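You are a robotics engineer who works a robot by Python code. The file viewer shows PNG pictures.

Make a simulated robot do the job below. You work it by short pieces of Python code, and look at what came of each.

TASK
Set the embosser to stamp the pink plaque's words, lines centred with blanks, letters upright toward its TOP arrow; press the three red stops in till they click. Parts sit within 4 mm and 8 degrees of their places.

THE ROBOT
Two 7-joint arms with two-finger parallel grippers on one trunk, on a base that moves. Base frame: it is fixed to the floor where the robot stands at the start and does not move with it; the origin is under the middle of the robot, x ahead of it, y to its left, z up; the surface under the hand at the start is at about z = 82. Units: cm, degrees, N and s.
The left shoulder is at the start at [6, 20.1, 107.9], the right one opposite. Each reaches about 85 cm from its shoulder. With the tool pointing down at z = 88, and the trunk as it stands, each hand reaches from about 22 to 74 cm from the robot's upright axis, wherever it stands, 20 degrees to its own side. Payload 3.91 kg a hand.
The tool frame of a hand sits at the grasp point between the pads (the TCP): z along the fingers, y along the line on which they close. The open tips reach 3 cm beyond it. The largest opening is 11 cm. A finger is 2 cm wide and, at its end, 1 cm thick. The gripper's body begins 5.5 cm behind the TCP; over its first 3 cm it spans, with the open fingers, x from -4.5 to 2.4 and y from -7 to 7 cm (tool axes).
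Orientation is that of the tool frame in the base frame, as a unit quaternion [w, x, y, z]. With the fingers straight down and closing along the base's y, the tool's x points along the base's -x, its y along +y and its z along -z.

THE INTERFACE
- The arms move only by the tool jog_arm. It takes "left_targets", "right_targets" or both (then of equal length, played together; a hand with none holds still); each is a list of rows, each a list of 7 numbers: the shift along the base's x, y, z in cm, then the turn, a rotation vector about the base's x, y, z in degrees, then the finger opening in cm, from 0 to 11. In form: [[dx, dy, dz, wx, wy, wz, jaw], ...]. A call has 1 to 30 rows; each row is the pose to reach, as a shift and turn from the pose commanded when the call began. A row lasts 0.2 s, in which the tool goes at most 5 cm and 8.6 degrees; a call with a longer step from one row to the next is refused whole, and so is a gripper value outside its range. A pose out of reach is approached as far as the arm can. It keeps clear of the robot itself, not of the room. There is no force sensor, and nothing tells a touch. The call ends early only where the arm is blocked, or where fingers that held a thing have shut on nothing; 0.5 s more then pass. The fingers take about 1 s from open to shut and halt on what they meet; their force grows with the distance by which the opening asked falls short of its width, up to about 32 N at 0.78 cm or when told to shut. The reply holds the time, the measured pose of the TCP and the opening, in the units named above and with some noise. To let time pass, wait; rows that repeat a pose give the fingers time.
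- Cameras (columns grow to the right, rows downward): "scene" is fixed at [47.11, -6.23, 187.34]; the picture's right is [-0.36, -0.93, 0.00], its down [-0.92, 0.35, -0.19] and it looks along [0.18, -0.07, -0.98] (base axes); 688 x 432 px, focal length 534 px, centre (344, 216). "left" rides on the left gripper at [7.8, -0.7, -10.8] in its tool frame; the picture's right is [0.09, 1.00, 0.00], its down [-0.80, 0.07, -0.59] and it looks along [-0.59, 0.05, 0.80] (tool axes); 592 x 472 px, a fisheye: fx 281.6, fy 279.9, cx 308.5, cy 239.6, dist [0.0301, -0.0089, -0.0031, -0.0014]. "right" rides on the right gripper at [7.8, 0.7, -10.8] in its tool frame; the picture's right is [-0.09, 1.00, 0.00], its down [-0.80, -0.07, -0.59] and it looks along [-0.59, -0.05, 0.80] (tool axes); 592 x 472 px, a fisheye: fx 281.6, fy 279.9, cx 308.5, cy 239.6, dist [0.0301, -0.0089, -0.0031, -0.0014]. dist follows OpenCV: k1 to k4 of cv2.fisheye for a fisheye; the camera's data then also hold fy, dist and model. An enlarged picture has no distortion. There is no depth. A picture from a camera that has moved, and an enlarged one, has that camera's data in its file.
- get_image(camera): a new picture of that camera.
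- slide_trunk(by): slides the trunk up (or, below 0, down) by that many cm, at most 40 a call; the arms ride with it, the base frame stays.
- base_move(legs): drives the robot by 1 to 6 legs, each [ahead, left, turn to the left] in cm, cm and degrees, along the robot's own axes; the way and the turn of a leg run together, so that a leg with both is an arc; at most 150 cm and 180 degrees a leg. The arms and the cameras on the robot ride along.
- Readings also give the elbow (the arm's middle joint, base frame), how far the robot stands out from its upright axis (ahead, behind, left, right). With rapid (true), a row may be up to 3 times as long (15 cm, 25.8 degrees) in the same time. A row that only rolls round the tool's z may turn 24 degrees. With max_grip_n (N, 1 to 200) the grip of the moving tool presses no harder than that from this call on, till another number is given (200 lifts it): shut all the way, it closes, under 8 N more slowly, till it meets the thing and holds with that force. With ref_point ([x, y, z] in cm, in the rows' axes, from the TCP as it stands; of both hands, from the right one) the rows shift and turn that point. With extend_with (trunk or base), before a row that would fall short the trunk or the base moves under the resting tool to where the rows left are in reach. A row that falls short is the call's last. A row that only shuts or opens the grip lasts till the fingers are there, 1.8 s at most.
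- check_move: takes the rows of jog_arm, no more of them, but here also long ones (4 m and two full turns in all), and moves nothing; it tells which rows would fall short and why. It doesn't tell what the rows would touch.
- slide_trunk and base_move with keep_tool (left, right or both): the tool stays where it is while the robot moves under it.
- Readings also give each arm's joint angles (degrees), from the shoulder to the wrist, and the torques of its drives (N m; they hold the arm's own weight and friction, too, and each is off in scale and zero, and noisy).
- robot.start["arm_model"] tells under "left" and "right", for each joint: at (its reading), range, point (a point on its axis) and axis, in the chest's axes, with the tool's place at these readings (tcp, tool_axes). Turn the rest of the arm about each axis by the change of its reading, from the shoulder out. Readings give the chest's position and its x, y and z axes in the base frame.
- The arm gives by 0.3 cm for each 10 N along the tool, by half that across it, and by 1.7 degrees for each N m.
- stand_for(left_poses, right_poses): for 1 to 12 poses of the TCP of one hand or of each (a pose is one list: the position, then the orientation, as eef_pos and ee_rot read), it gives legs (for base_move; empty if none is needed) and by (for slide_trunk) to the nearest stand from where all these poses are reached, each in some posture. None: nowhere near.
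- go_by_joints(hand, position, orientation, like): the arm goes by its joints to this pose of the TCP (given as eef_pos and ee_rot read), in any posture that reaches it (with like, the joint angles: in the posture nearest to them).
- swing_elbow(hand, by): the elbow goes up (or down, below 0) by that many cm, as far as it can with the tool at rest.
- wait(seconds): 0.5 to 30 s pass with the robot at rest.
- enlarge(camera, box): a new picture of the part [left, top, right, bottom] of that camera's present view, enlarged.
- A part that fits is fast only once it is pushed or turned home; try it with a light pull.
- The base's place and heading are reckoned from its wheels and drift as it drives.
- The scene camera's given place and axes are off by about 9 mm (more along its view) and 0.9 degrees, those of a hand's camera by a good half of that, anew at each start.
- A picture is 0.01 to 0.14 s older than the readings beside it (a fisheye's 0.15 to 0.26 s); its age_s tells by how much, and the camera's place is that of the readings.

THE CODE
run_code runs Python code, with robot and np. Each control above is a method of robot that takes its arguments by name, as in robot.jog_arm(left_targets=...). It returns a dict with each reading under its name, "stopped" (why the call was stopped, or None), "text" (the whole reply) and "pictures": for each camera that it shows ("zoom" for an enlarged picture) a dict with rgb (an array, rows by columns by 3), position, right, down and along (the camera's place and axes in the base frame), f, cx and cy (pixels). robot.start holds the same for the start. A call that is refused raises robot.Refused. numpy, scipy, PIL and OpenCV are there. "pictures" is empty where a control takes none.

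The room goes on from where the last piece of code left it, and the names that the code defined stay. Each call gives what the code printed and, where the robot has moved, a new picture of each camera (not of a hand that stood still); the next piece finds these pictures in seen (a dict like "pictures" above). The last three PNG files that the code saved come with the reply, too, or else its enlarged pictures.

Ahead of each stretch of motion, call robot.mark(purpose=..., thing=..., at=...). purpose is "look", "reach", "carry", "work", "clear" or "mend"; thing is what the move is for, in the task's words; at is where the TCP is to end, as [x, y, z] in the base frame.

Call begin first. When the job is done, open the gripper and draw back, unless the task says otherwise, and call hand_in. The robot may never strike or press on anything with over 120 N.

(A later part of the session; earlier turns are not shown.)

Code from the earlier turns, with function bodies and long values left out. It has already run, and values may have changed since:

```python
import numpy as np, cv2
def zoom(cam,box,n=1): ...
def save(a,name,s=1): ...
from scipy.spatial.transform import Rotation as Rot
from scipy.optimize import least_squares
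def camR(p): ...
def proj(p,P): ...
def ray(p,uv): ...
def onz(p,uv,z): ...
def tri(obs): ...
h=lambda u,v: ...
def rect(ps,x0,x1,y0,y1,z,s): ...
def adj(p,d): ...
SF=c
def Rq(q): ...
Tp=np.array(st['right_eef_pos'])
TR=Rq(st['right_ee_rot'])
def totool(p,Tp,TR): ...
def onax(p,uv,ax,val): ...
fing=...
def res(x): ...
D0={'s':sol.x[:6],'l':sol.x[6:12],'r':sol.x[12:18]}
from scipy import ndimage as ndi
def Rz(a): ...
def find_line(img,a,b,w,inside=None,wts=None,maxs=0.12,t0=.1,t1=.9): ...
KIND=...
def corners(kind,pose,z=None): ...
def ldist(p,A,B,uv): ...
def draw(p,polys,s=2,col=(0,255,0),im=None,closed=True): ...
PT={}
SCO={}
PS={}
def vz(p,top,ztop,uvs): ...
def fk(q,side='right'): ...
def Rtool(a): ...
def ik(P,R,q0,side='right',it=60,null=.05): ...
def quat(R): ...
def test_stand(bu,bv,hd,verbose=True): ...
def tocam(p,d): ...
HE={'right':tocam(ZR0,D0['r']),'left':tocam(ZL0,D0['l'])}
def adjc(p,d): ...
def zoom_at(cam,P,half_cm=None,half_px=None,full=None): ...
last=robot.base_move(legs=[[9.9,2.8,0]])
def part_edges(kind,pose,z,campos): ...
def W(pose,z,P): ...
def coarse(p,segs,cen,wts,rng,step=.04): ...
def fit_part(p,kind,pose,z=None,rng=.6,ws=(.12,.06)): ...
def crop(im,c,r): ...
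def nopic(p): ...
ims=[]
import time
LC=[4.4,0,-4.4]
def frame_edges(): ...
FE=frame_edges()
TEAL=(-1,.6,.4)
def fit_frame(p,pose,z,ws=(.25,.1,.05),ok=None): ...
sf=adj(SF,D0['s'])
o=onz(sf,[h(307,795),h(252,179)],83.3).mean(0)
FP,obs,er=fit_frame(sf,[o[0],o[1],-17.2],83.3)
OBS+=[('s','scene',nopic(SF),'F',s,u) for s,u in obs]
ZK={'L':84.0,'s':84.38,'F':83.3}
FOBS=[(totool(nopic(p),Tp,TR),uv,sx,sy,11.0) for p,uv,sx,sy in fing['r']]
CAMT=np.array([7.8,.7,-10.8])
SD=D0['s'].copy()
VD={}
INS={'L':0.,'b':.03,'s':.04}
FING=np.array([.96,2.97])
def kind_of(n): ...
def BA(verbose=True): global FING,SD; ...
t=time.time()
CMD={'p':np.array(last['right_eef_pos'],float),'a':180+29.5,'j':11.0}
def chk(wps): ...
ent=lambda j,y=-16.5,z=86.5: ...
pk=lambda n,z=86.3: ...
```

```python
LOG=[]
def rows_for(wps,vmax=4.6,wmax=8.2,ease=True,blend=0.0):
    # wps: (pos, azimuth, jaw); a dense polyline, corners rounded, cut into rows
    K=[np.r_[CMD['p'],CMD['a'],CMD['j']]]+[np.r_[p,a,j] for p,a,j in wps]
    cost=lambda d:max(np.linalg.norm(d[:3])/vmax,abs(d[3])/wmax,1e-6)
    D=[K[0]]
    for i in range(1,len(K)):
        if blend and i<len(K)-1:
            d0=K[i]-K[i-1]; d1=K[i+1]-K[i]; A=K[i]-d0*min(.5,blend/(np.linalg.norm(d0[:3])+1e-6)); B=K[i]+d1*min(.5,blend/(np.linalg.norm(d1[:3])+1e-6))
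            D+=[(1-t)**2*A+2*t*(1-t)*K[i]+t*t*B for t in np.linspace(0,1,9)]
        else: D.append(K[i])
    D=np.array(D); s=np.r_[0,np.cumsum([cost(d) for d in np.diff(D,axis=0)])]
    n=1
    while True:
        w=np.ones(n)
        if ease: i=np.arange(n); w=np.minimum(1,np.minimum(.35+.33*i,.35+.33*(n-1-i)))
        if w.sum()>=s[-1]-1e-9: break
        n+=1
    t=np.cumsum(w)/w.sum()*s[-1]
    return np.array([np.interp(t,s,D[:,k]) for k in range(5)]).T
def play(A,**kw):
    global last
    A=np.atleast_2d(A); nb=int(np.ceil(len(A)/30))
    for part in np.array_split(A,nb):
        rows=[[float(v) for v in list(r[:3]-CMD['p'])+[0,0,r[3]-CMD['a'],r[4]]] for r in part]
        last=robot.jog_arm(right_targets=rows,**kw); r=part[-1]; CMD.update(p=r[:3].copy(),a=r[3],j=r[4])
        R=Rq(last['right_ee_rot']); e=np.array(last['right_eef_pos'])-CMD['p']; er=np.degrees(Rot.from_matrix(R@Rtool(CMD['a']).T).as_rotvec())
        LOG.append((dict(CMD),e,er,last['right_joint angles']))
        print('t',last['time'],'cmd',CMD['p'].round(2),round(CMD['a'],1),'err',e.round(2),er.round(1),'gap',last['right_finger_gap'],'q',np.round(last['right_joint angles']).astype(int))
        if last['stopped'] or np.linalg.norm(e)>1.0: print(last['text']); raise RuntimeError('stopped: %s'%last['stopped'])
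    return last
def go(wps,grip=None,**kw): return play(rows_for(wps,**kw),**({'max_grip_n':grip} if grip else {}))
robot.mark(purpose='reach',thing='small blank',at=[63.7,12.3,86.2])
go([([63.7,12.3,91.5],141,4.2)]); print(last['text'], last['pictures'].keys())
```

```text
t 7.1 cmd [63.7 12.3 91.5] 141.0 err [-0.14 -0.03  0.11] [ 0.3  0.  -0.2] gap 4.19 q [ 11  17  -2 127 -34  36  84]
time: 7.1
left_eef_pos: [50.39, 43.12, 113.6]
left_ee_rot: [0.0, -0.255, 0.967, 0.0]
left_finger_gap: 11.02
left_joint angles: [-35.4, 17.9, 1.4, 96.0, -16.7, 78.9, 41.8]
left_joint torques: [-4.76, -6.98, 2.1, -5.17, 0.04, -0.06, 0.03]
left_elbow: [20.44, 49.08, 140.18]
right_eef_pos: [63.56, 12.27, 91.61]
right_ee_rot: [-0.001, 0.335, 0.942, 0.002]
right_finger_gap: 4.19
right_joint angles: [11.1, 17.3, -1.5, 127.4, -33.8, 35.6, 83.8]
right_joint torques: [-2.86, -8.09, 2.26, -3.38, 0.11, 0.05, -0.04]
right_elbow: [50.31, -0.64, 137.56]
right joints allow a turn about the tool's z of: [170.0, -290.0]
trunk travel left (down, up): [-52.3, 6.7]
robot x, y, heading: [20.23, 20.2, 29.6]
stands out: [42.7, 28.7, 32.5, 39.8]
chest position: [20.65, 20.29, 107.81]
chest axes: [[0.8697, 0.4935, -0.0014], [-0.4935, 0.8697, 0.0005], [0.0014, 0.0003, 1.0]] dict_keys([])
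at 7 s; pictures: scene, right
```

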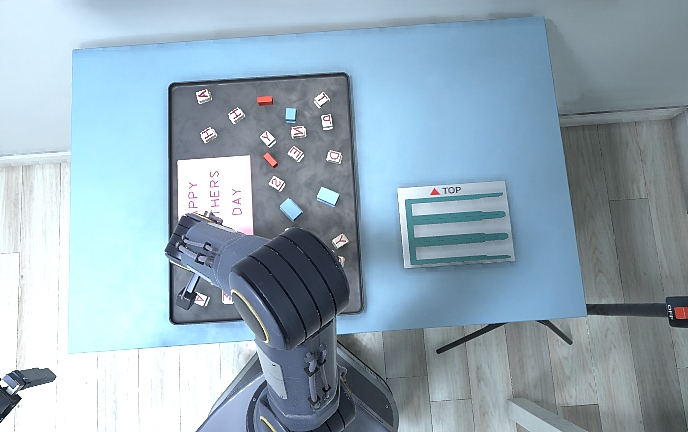

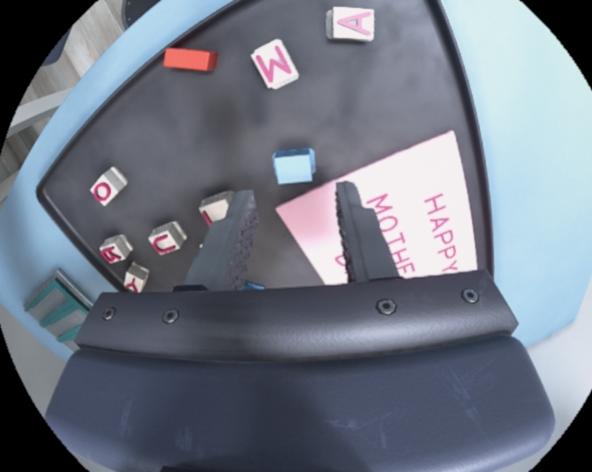

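```python
pl=robot.get_image(camera='left')['pictures']['left']; print(pl['position'], np.array([50.62,43.09,113.67])+Rq([-0.001,-0.255,0.967,-0.001])@[7.88,-.506,-10.7])
p=totool(seen['right'],np.array(last['right_eef_pos']),Rq(last['right_ee_rot'])); print(p['position'],camR(p).ravel())
ZK.update(L=83.8,s=84.2,F=83.1)
for k in KIND: KIND[k]=KIND[k][:2]+(ZK['s' if k=='s' else 'L'],KIND[k][3])
def look_parts(ns,vid,rng=.6,show=True,thr=.1):
    full=robot.get_image(camera='right')['pictures']['right']; ims=[]; out={}
    for n in ns:
        k=PT[n][0]; z=zoom_at('right',corners(k,PS[n]),full=full); p=adjc(z,HE['right'])
        pose,obs,e=fit_part(p,k,PS[n],rng=rng); print(n,pose-PS[n],len(obs),round(e,3)); out[n]=pose
        if e<thr and vid: OBS.extend([(vid,'right',nopic(z),n,s,u) for s,u in obs])
        ims.append(cv2.resize(crop(draw(p,[corners(k,pose)]),proj(p,corners(k,pose).mean(0))[0]*2,300),(400,400),interpolation=cv2.INTER_AREA))
    while len(ims)%3: ims.append(ims[0]*0)
    if show: save(np.vstack([np.hstack(ims[i:i+3]) for i in range(0,len(ims),3)]),'a.png')
    return out
look_parts(['b2','M','A2','s3','O','U'],'v1',rng=.8)
FZ2=zoom('right',[240,140,380,280]); save(FZ2['rgb'],'b.png',2)
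```

```text
[ 44.01  38.71 124.49] [ 44.029  38.79  124.39 ]
[  7.831   0.946 -10.822] [-0.086  0.996  0.001 -0.801 -0.069 -0.595 -0.593 -0.052  0.804]
b2 [-0.305 -0.295  0.193] 4 0.038
M [-0.16  -0.406 -0.011] 4 0.023
A2 [-0.188 -0.514  0.052] 3 0.042
s3 [-0.059 -0.307  0.988] 4 0.109
O [-0.042  0.023 -0.713] 4 0.057
U [-0.24   0.008 -0.413] 4 0.015
at 7 s; pictures: a.png, b.png
```

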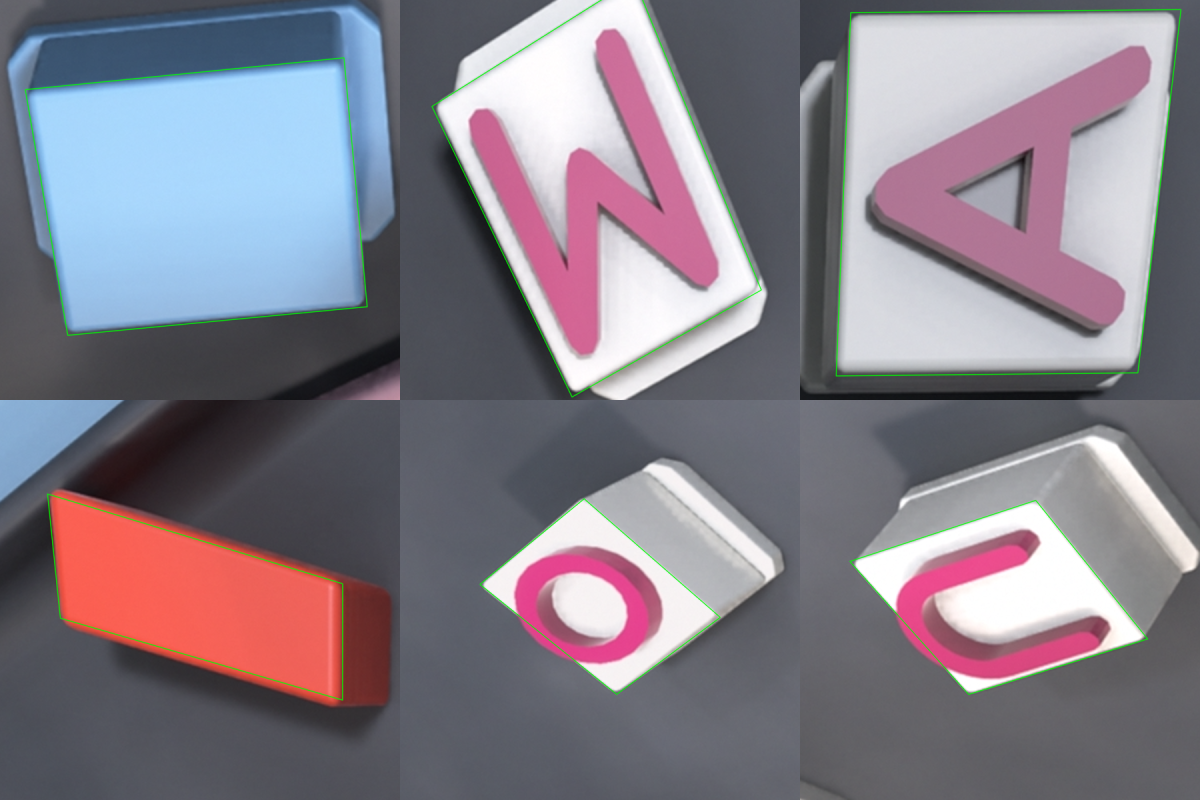

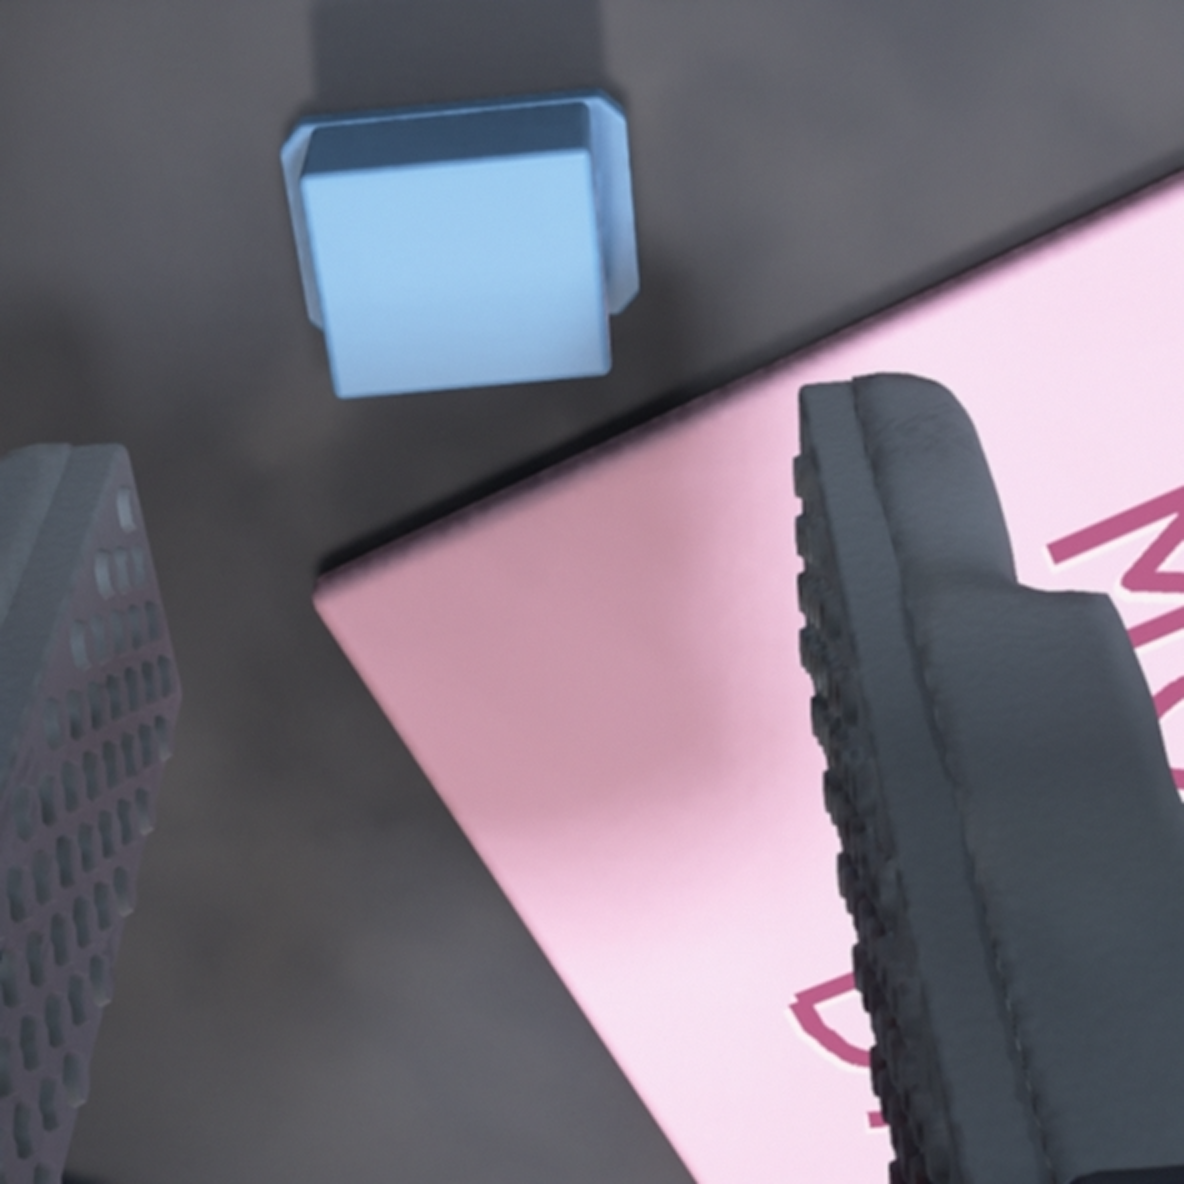

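```python
p=totool(nopic(FZ2),np.array(last['right_eef_pos']),Rq(last['right_ee_rot']))
MT=camR(FOBS[0][0])
def toolcam(z):
    p=dict(z); p['position']=CAMT.copy(); p['right'],p['down'],p['along']=MT; return p
FOBS+=[(toolcam(nopic(FZ2)),uv,sx,sy,4.19) for uv,sx,sy in (((127,443),1,-1),((184,696),-1,-1),((799,384),1,1))]
VC={'v0':dict(p=np.array([65.0,16.72,114.42]),a=209.5),'v1':dict(CMD)}
DIM=np.array([[1.2,1.0],[1.18,.98],[1.18,1.97],[1.47,.57]]); KN=['L','b','B','s']; FS=1.0
def BA(verbose=True,nit=8):
    global SD,FING,DIM,FS
    objs=list(PS); views=list(dict.fromkeys(o[0] for o in OBS if o[0]!='s')); no=len(objs); G=26
    x0=np.r_[SD,HE['right'],ZK['L'],ZK['s'],ZK['F'],FS,FING,DIM.ravel(),np.ravel([PS[n] for n in objs]),np.ravel([VD.get(v,np.zeros(6)) for v in views])]
    vi=np.array([views.index(o[0])+1 if o[0]!='s' else 0 for o in OBS]); oi=np.array([objs.index(o[3]) for o in OBS])
    ki=np.array([(KN+['F']).index(kind_of(o[3])) for o in OBS]); SG=np.array([o[4] for o in OBS]); UV=np.array([o[5] for o in OBS])
    K=np.array([[o[2]['f'],o[2]['cx'],o[2]['cy']] for o in OBS]); XY=(UV-K[:,None,1:])/K[:,None,:1]
    cams=[next(o[2] for o in OBS if o[0]==v) for v in ['s']+views]
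    M0=np.array([camR(c) for c in cams]); C0=np.array([c['position'] for c in cams])
    top=(ki<4)&(SG[:,0,2]==0)
    r=np.concatenate([XY,np.ones((len(XY),2,1))],-1); r/=np.linalg.norm(r,axis=2)[...,None]
    cache={}
    def f(x):
        P=x[G:G+3*no].reshape(-1,3); vd=x[G+3*no:].reshape(-1,6)
        d=np.vstack([x[:6],np.c_[x[6:9]@M0[1:],x[9:12]@M0[1:]]+vd])
        M=M0@Rot.from_rotvec(np.radians(d[:,3:])).as_matrix().transpose(0,2,1); C=C0+d[:,:3]
        zz=np.array([x[12],x[12],x[12],x[13],x[14]])[ki]
        S=SG.copy(); S[top,:,:2]=np.sign(SG[top,:,:2])*x[18:26].reshape(4,2)[ki[top]][:,None]; S[ki==4]*=x[15]; a=np.radians(P[oi,2])[:,None]
        Wd=np.stack([S[...,0]*np.cos(a)-S[...,1]*np.sin(a)+P[oi,0][:,None],S[...,0]*np.sin(a)+S[...,1]*np.cos(a)+P[oi,1][:,None],S[...,2]+zz[:,None]],-1)
        c=np.einsum('nij,nkj->nki',M[vi],Wd-C[vi][:,None]); n=np.cross(c[:,0],c[:,1]); n/=np.linalg.norm(n,axis=1)[:,None]
        e=np.einsum('ni,nki->nk',n,r)*np.linalg.norm(c.mean(1),axis=1)[:,None]/.015
        e=np.sign(e)*np.sqrt(2*(np.sqrt(1+e*e)-1)+1e-12)
        key=np.r_[x[6:12],x[16:18]].tobytes()
        if key not in cache: cache[key]=np.ravel([(proj(adjc(p,x[6:12]),[sx*x[16],sy*(g/2+.03),x[17]])[0]-h(*uv))/p['f']*15/.03 for p,uv,sx,sy,g in FOBS])
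        return np.r_[e.ravel(),(x[:6]-SD0)/[1,1,.7,.5,.5,.5],x[6:12]/.5,(x[15]-1)/.01,(x[16]-1)/.05,(x[17]-3)/.01,(x[12]-x[14]-.7)/.3,(vd/[.07,.07,.07,.1,.1,.1]).ravel(),cache[key],(x[18:G+3*no]-x0[18:G+3*no])/20]
    x=x0.copy(); I=np.eye(len(x))*1e-4
    for it in range(nit):
        r0=f(x); J=np.array([(f(x+I[i])-r0)/1e-4 for i in range(len(x))]).T
        H=J.T@J; dx=-np.linalg.solve(H,J.T@r0); k=min((1,.7,.5,.25),key=lambda k:np.sum(f(x+k*dx)**2)); x=x+k*dx
        if np.abs(dx).max()<.004: break
    sd=np.sqrt(np.diag(np.linalg.inv(H)))
    SD=x[:6]; HE['right']=x[6:12]; ZK.update(L=x[12],s=x[13],F=x[14]); FS=x[15]; FING=x[16:18]; DIM=x[18:26].reshape(4,2)
    for n,p in zip(objs,x[G:G+3*no].reshape(-1,3)): PS[n]=p
    for v,d in zip(views,x[G+3*no:].reshape(-1,6)): VD[v]=d
    for k,d in zip(KN,DIM): KIND[k]=(d[0],d[1],ZK['s' if k=='s' else 'L'],KIND[k][3])
    if verbose:
        print('it',it,'rms',np.sqrt(np.mean(r0**2)).round(2),'scene',SD,'HE',HE['right'],sd[6:12]); print('z',x[12:15],sd[12:15],'dims',x[15:26],'F',PS['F'])
        for v,c in list(zip(views,cams[1:]))[-6:]:
            P,R=tool_from(c,VD[v]); print(v,VD[v],'tool-cmd',P-VC[v]['p'],np.degrees(Rot.from_matrix(R@Rtool(VC[v]['a']).T).as_rotvec()))
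def tool_from(c,vd=np.zeros(6)):
    a=adj(adjc(c,HE['right']),vd); t=adjc(toolcam(c),HE['right']); R=camR(a).T@camR(t); return a['position']-R@t['position'],R
SD0=D0['s']+[.22,.83,0,0,0,0]
BA(nit=20); print(PS['b2'])
p=adj(adjc(FZ2,HE['right']),VD['v1'])
print(vz(p,(590,148),ZK['L'],[(588,101)]),vz(p,(302,176),ZK['L'],[(315,128)]))
```

```text
it 17 rms 0.48 scene [ 0.452  0.903  1.14   1.224  1.188 -0.037] HE [0.509 0.159 0.909 0.186 0.469 0.347] [0.035 0.029 0.038 0.099 0.126 0.118]
z [83.7   84.07  82.995] [0.085 0.087 0.298] dims [1.001 0.962 3.    1.194 0.99  1.181 0.98  1.182 1.973 1.491 0.585] F [ 56.476 -22.223 -17.014]
v0 [-0.057 -0.087  0.063  0.025 -0.001  0.024] tool-cmd [-0.146 -0.014  0.136] [-0.076  0.022 -0.031]
v1 [ 0.088  0.119 -0.057  0.081  0.021 -0.   ] tool-cmd [0.07  0.301 0.07 ] [ 0.223  0.121 -0.073]
[63.629 12.358 51.203]
[(np.float64(-1.2), np.float64(0.2))] [(np.float64(-1.2), np.float64(0.4))]
at 7 s; pictures: none, as the robot has not moved
```

```python
def cam_in_tool(z): return adjc(toolcam(z),HE['right'])
def cam_at(z,P,R):
    t=cam_in_tool(z); q=dict(t); q['position']=P+R@t['position']
    for k in ('right','down','along'): q[k]=R@t[k]
    return q
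def Rnow(z): return camR(z).T@MT
DEPTH=.72; BACK=.2
P,R=tool_from(FZ2,VD['v1'])
tgt=W(PS['b2'],ZK['L'],[0,-BACK,3-DEPTH])[0]
go([(CMD['p']+tgt-P,141.2,4.2)])
z=zoom('right',[230,150,370,290]); p=cam_at(z,CMD['p'],Rnow(z))
for dz in (-.2,0,.2):
    pose,obs,e=fit_part(p,'b',PS['b2'],z=CMD['p'][2]-3+DEPTH+dz,rng=.5); print(dz,Rz(pose[2]).T@(np.r_[pose[:2],0]-CMD['p']),pose[2],e)
save(draw(p,[corners('b',pose,CMD['p'][2]-3+DEPTH+dz)]),'a.png')
print(z['position']-Rnow(z)@CAMT-CMD['p'])
```

```text
t 8.2 cmd [63.72 11.93 85.91] 141.2 err [-0.07 -0.04 -0.04] [ 0.1  0.1 -0.1] gap 4.19 q [ 11  28  -7 128 -41  24  89]
-0.2 [ -0.134   0.142 -85.91 ] 50.73939471430921 0.038312473722223406
0 [ -0.111   0.25  -85.91 ] 50.862086342993706 0.05574250728027313
0.2 [ -0.091   0.356 -85.91 ] 50.96258744900781 0.06550027544128087
[-0.054  0.108  0.062]
at 8 s; pictures: scene, right, a.png
```

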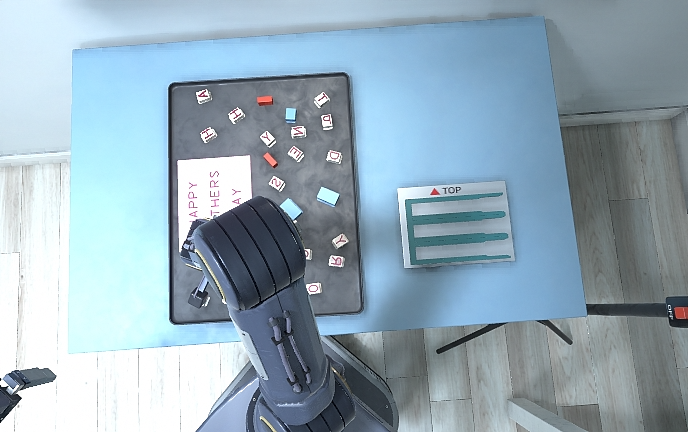

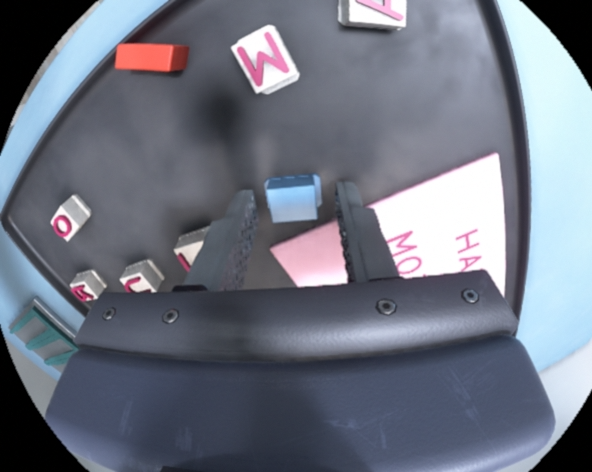

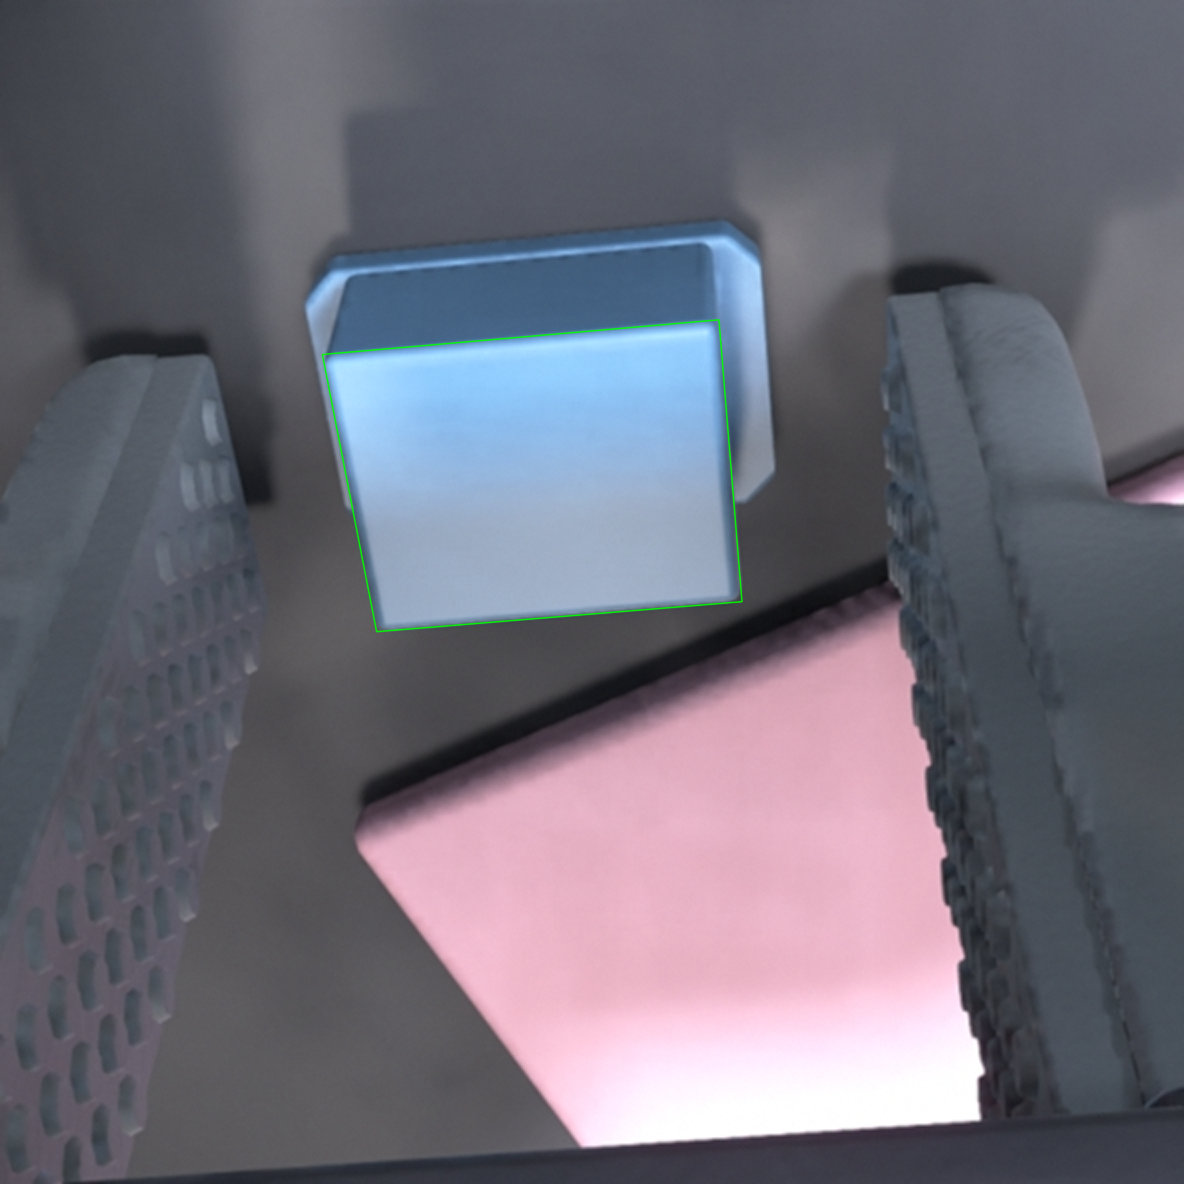

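```python
VC['v2']=dict(CMD); look_parts(['b2','M','s3','O'],'v2',rng=.4); BA(nit=15)
def shut(n=20): return play([np.r_[CMD['p'],CMD['a'],0]],max_grip_n=n)
shut()
ZH=zoom('right',[250,155,345,250]); save(ZH['rgb'],'b.png',2)
print(ZH['position']-Rnow(ZH)@CAMT-CMD['p'])
VC['v3']=dict(CMD); look_parts(['M','s3','O'],'v3',rng=.4,show=False); BA()
```

```text
b2 [-0.231 -0.242  0.046] 4 0.041
M [-0.195 -0.272  0.013] 4 0.024
s3 [-0.179 -0.248  0.344] 4 0.034
O [-0.154 -0.098  0.268] 3 0.023
it 4 rms 0.52 scene [ 0.325  0.928  1.243  1.155  1.177 -0.1  ] HE [0.54  0.147 0.897 0.144 0.368 0.334] [0.032 0.027 0.038 0.088 0.118 0.117]
z [83.665 84.047 82.973] [0.069 0.07  0.295] dims [1.003 0.964 3.    1.196 0.991 1.181 0.983 1.184 1.975 1.494 0.589] F [ 56.363 -22.362 -17.069]
v0 [-0.112 -0.155  0.056  0.023  0.063  0.02 ] tool-cmd [-0.212 -0.083  0.121] [-0.078  0.086 -0.034]
v1 [ 0.018  0.013 -0.094  0.115  0.017 -0.009] tool-cmd [-0.001  0.2    0.031] [ 0.257  0.116 -0.081]
v2 [ 0.129  0.18   0.043 -0.051 -0.007  0.019] tool-cmd [0.078 0.28  0.111] [ 0.168  0.162 -0.273]
t 9.6 cmd [63.72 11.93 85.91] 141.2 err [-0.1  -0.06 -0.  ] [0.1 0.1 0. ] gap 2.32 q [ 10  28  -8 128 -41  24  89]
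[-0.094  0.076  0.179]
M [-0.144 -0.202 -0.197] 4 0.033
s3 [-0.246 -0.255 -0.538] 4 0.063
O [-0.288 -0.443 -0.137] 3 0.065
it 4 rms 0.54 scene [ 0.283  0.945  1.228  1.136  1.174 -0.15 ] HE [0.539 0.142 0.89  0.123 0.375 0.339] [0.032 0.026 0.038 0.085 0.115 0.117]
z [83.738 84.129 83.04 ] [0.061 0.062 0.294] dims [1.002 0.965 3.    1.195 0.99  1.18  0.982 1.183 1.974 1.492 0.589] F [ 56.303 -22.375 -17.117]
v0 [-0.143 -0.187  0.087 -0.005  0.069 -0.027] tool-cmd [-0.242 -0.125  0.15 ] [-0.106  0.092 -0.082]
v1 [-0.008 -0.031 -0.048  0.093  0.026 -0.057] tool-cmd [-0.032  0.148  0.078] [ 0.234  0.126 -0.13 ]
v2 [ 0.106  0.13   0.103 -0.059  0.014 -0.022] tool-cmd [0.047 0.225 0.17 ] [ 0.16   0.182 -0.315]
v3 [ 0.083  0.128 -0.135  0.059 -0.056  0.142] tool-cmd [0.012 0.226 0.044] [0.109 0.    0.056]
at 10 s; pictures: scene, right, a.png, b.png
```

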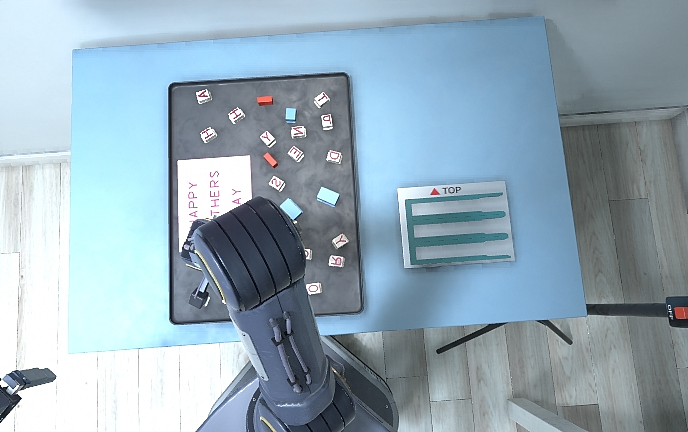

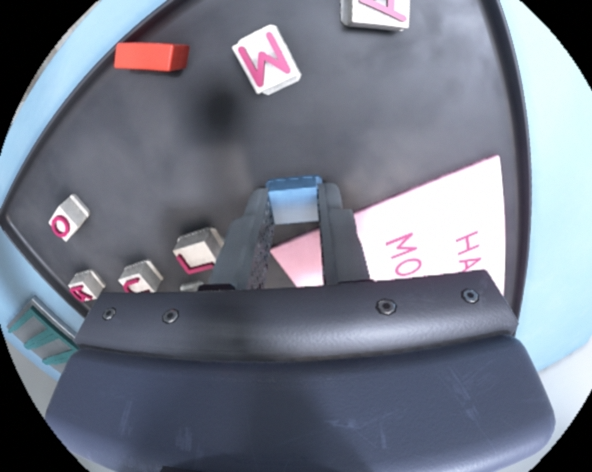

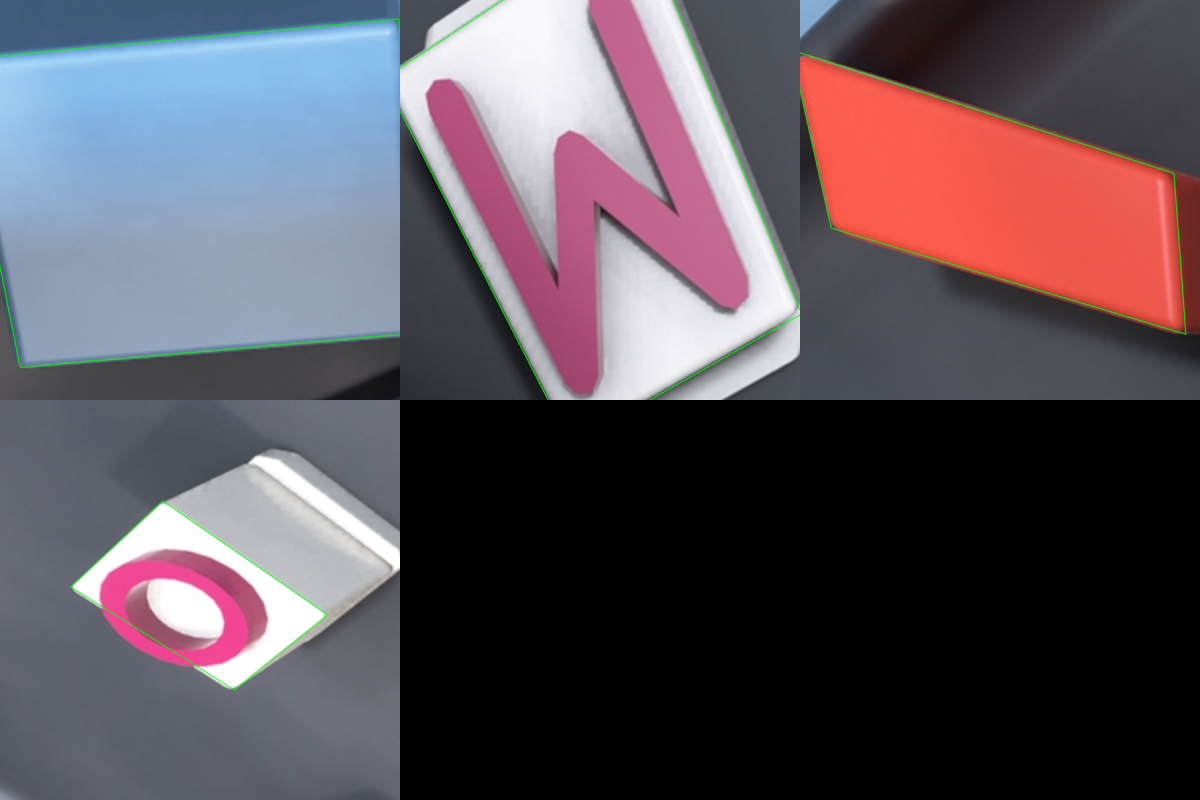

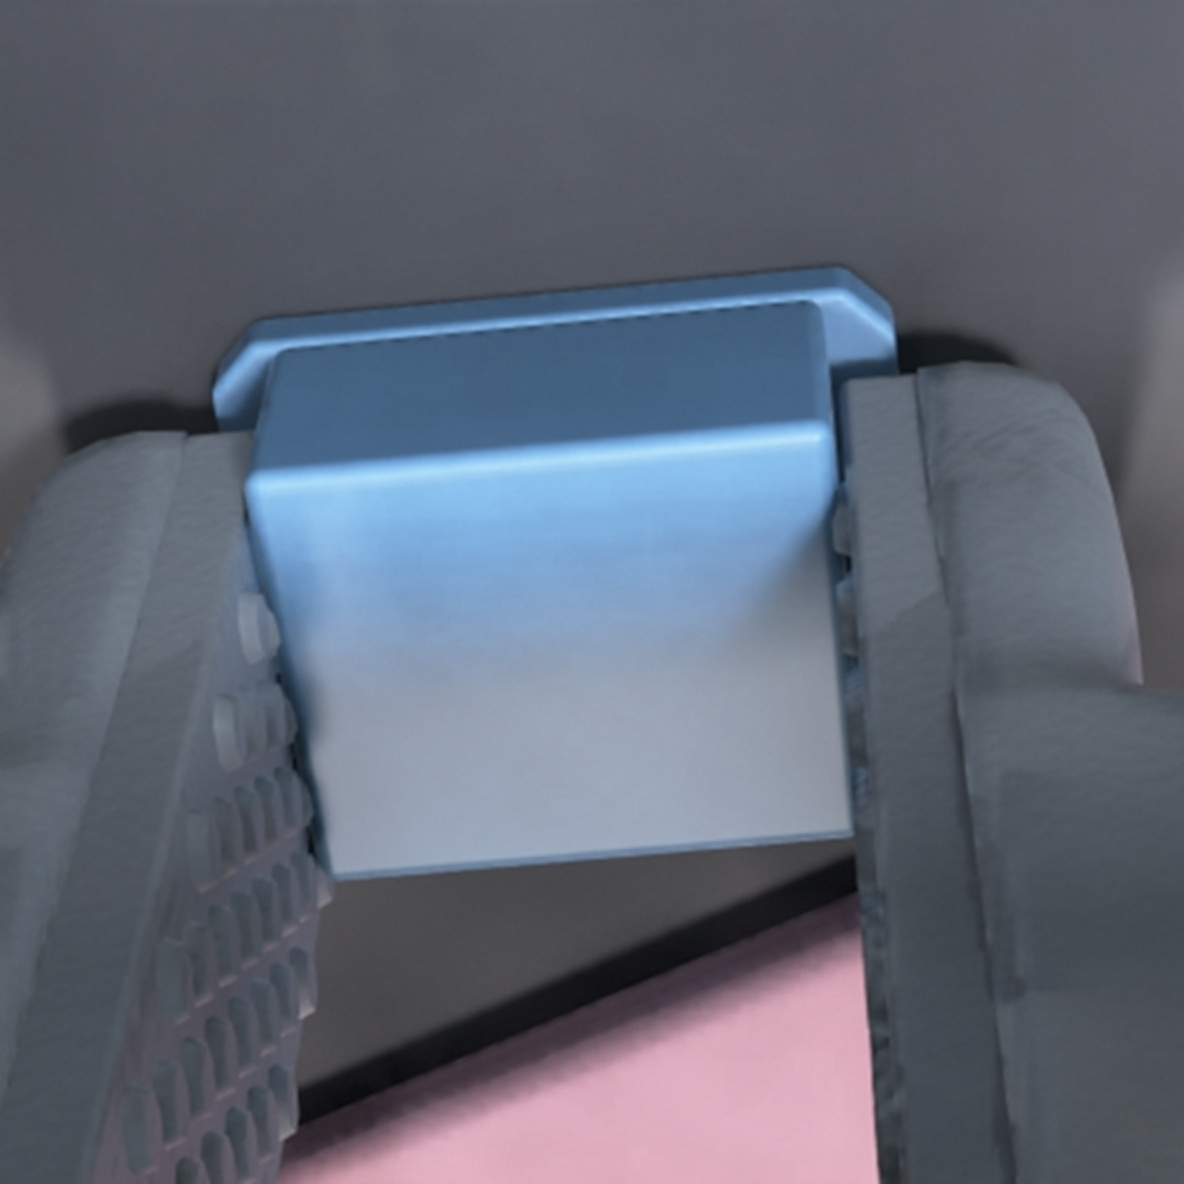

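```python
def nominal(z,c):
    Rc=Rtool(c['a']); R=Rot.from_rotvec(.5*Rot.from_matrix(Rnow(z)@Rc.T).as_rotvec()).as_matrix()@Rc
    q=dict(z); q['position']=c['p']+R@CAMT; q['right'],q['down'],q['along']=MT@R.T; return q
OBS=[(v,c,p if v=='s' else nominal(p,VC[v]),n,s,u) for v,c,p,n,s,u in OBS]
_zoom=zoom
def zoom(cam,box,n=1):
    z=_zoom(cam,box,n); return nominal(z,CMD) if cam=='right' else z
VD.clear(); BA(nit=15)
p=adj(adjc(nominal(ZH,CMD),HE['right']),VD['v3'])
print(vz(p,(826,424),ZK['L'],[(820,302)]),vz(p,(840,290),ZK['L']-1.2,[(839,265)]),vz(p,(251,345),ZK['L']-1.2,[(256,320)]))
robot.mark(purpose='carry',thing='small blank to the top line',at=[float(v) for v in ent(0,-1.2,86.2)])
go([(CMD['p']+[0,0,4.5],CMD['a']-3,0),(ent(0,-17.2,90.4),73,0),(ent(0,-17.2,88.2),72.9,0)],blend=2.0)
```

```text
it 7 rms 0.54 scene [ 0.4    0.82   1.19   1.13   1.201 -0.103] HE [0.545 0.155 0.887 0.174 0.355 0.339] [0.032 0.026 0.038 0.085 0.115 0.117]
z [83.618 84.006 82.926] [0.061 0.062 0.294] dims [1.003 0.965 3.    1.196 0.99  1.181 0.983 1.184 1.975 1.493 0.59 ] F [ 56.392 -22.515 -17.068]
v0 [-0.158 -0.218  0.061 -0.037  0.064  0.   ] tool-cmd [-0.169 -0.225  0.052] [-0.087  0.075 -0.027]
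v1 [ 0.031  0.024 -0.023  0.122  0.009 -0.034] tool-cmd [ 0.026  0.043 -0.036] [ 0.193  0.058 -0.07 ]
v2 [ 0.112  0.135  0.055 -0.028 -0.006 -0.091] tool-cmd [0.104 0.123 0.058] [ 0.082  0.078 -0.237]
v3 [ 0.053  0.1   -0.086  0.033 -0.036  0.158] tool-cmd [ 0.074  0.119 -0.086] [ 0.058 -0.008  0.115]
[(np.float64(-1.2), np.float64(1.6))] [(np.float64(-0.27), np.float64(0.6))] [(np.float64(-0.26), np.float64(0.6))]
t 13.2 cmd [ 55.55 -40.25  88.2 ] 72.9 err [-0.15 -0.19  0.19] [ 0.2 -0.  -0.3] gap 2.32 q [ 83  32 -21  79  19  51  28]
at 13 s; pictures: scene, right
```

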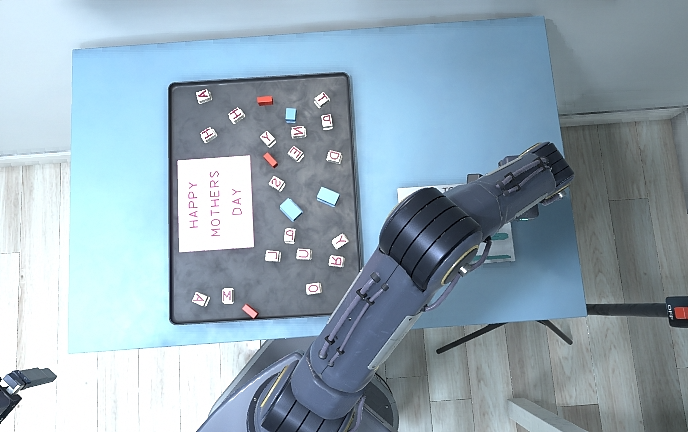

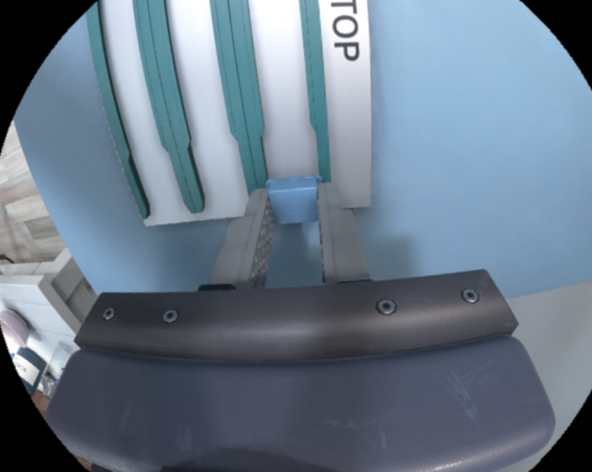

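```python
FILL=[0,0,0]  # length set in each line, cm
def frame_edges():
    E=[]
    for c in LC:
        for s in (1,-1):
            ys=[-.3,-2.5,-4.5,-6.5,-8.5,-10.5,-12.3,-13.6]
            for y0,y1 in zip(ys,ys[1:]): E.append(((c+s*1.245,y0),(c+s*1.245,y1),(c+s*2,(y0+y1)/2)))
            for y0,y1 in ((-14.3,-16),(-16,-17.7)): E.append(((c+s*1.54,y0),(c+s*1.54,y1),(c+s*2,(y0+y1)/2)))
            E.append(((c+s*1.245,-13.66),(c+s*1.54,-14.16),(c+s*2,-13.5)))
            E.append(((c+s*1.54,-17.75),(c+s*1.84,-18.57),(c+s*2.1,-17.7)))
        E.append(((c-1.1,0),(c+1.1,0),(c,.6)))
    for s in (1,-1):
        E.append(((s*1.85,-18.57),(s*2.55,-18.57),(s*2.2,-18)))
        ys=[1,-3,-6,-9,-12,-15,-18.4]
        for y0,y1 in zip(ys,ys[1:]): E.append(((s*6.6,y0),(s*6.6,y1),(s*6,(y0+y1)/2)))
    return [np.c_[np.array(e,float),np.zeros(3)] for e in E]
FE=frame_edges()
def hit(C,P,lo,hi):
    d=P-C; d=np.where(np.abs(d)<1e-9,1e-9,d); t0=(np.array(lo)-C)/d; t1=(np.array(hi)-C)/d
    a=np.minimum(t0,t1).max(1); b=np.maximum(t0,t1).min(1); return ((a<b)&(a<1)&(b>0)).any()
def toF(P): return (np.atleast_2d(P)-[PS['F'][0],PS['F'][1],ZK['F']])@Rz(PS['F'][2])
def loc_frame(d0=None,ws=(.3,.1,.05),half=1.0,show=True,vid=None):
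    zs=[zoom('right',b) for b in ([190,40,370,220],[110,50,290,230])]
    d=np.zeros(6) if d0 is None else np.r_[d0,0,0,0]
    ps=[adjc(z,HE['right']) for z in zs]; C=toF(ps[0]['position']+d[:3])[0]; T=toF(CMD['p']+d[:3])[0]
    boxes=[((c-1.4,-L-.15,-.1),(c+1.4,.15,1.5)) for c,L in zip(LC,FILL) if L>0]+[(T+[-3,-1.2,-3.1],T+[3,1.2,6]),(T+[-1.7,-half,-4.1],T+[1.7,half+.45,-2])]
    vis=[e for e in FE if not any(hit(C,e[0]+np.outer([.1,.5,.9],e[1]-e[0]),*b) for b in boxes)]
    for wcm in ws:
        obs=[]
        for i,p0 in enumerate(ps):
            p=adj(p0,d)
            for e in vis:
                Pw=W(PS['F'],ZK['F'],e); dep=(Pw-p['position'])@p['along']
                if dep.min()<3: continue
                a,b,c=proj(p,Pw); sc=p['f']/dep[2]
                r=find_line(p['rgb'],a,b,int(min(40,max(2,round(wcm*sc)))),c,TEAL,maxs=.04)
                if r is not None and r[1]>2.0: obs.append((i,Pw[:2],r[0],sc,e[:2]))
        def f(x):
            q=[adj(p,x) for p in ps]; return np.concatenate([ldist(q[i],*Pw,u)/sc/.02 for i,Pw,u,sc,e in obs]+[x/[.5,.5,.5,.2,.2,.4]])
        s=least_squares(f,d,loss='soft_l1'); d=s.x
    er=s.fun[:-6]*.02
    if vid:
        VC[vid]=dict(CMD); OBS.extend([(vid,'right',nopic(zs[i]),'F',e,u) for (i,Pw,u,sc,e),k in zip(obs,np.abs(er).reshape(-1,2).max(1)) if k<.06])
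    P,R=tool_from(zs[0],d); rv=np.degrees(Rot.from_matrix(R@Rtool(PS['F'][2]+90).T).as_rotvec())@Rz(PS['F'][2])
    print('frame: n',len(obs),'med',np.median(np.abs(er)).round(3),'tool in F',toF(P)[0],'rot',rv.round(2),'tool-cmd F',(P-CMD['p'])@Rz(PS['F'][2]))
    if show: save(draw(adj(ps[0],d),[W(PS['F'],ZK['F'],e[:2]) for e in vis],col=(255,0,0)),'a.png')
    return P,rv,[adj(p,d) for p in ps]
P,rv,pp=loc_frame(ws=(.5,.25,.1,.05),vid='f0')
save(draw(pp[1],[W(PS['F'],ZK['F'],e[:2]) for e in FE],col=(255,0,0)),'b.png')
ZH2=zoom('right',[250,155,345,250]); save(ZH2['rgb'],'c.png',2)
```

```text
frame: n 67 med 0.004 tool in F [  4.572 -17.319   5.019] rot [-0.13  0.19  0.33] tool-cmd F [ 0.172 -0.119 -0.254]
at 13 s; pictures: a.png, b.png, c.png
```

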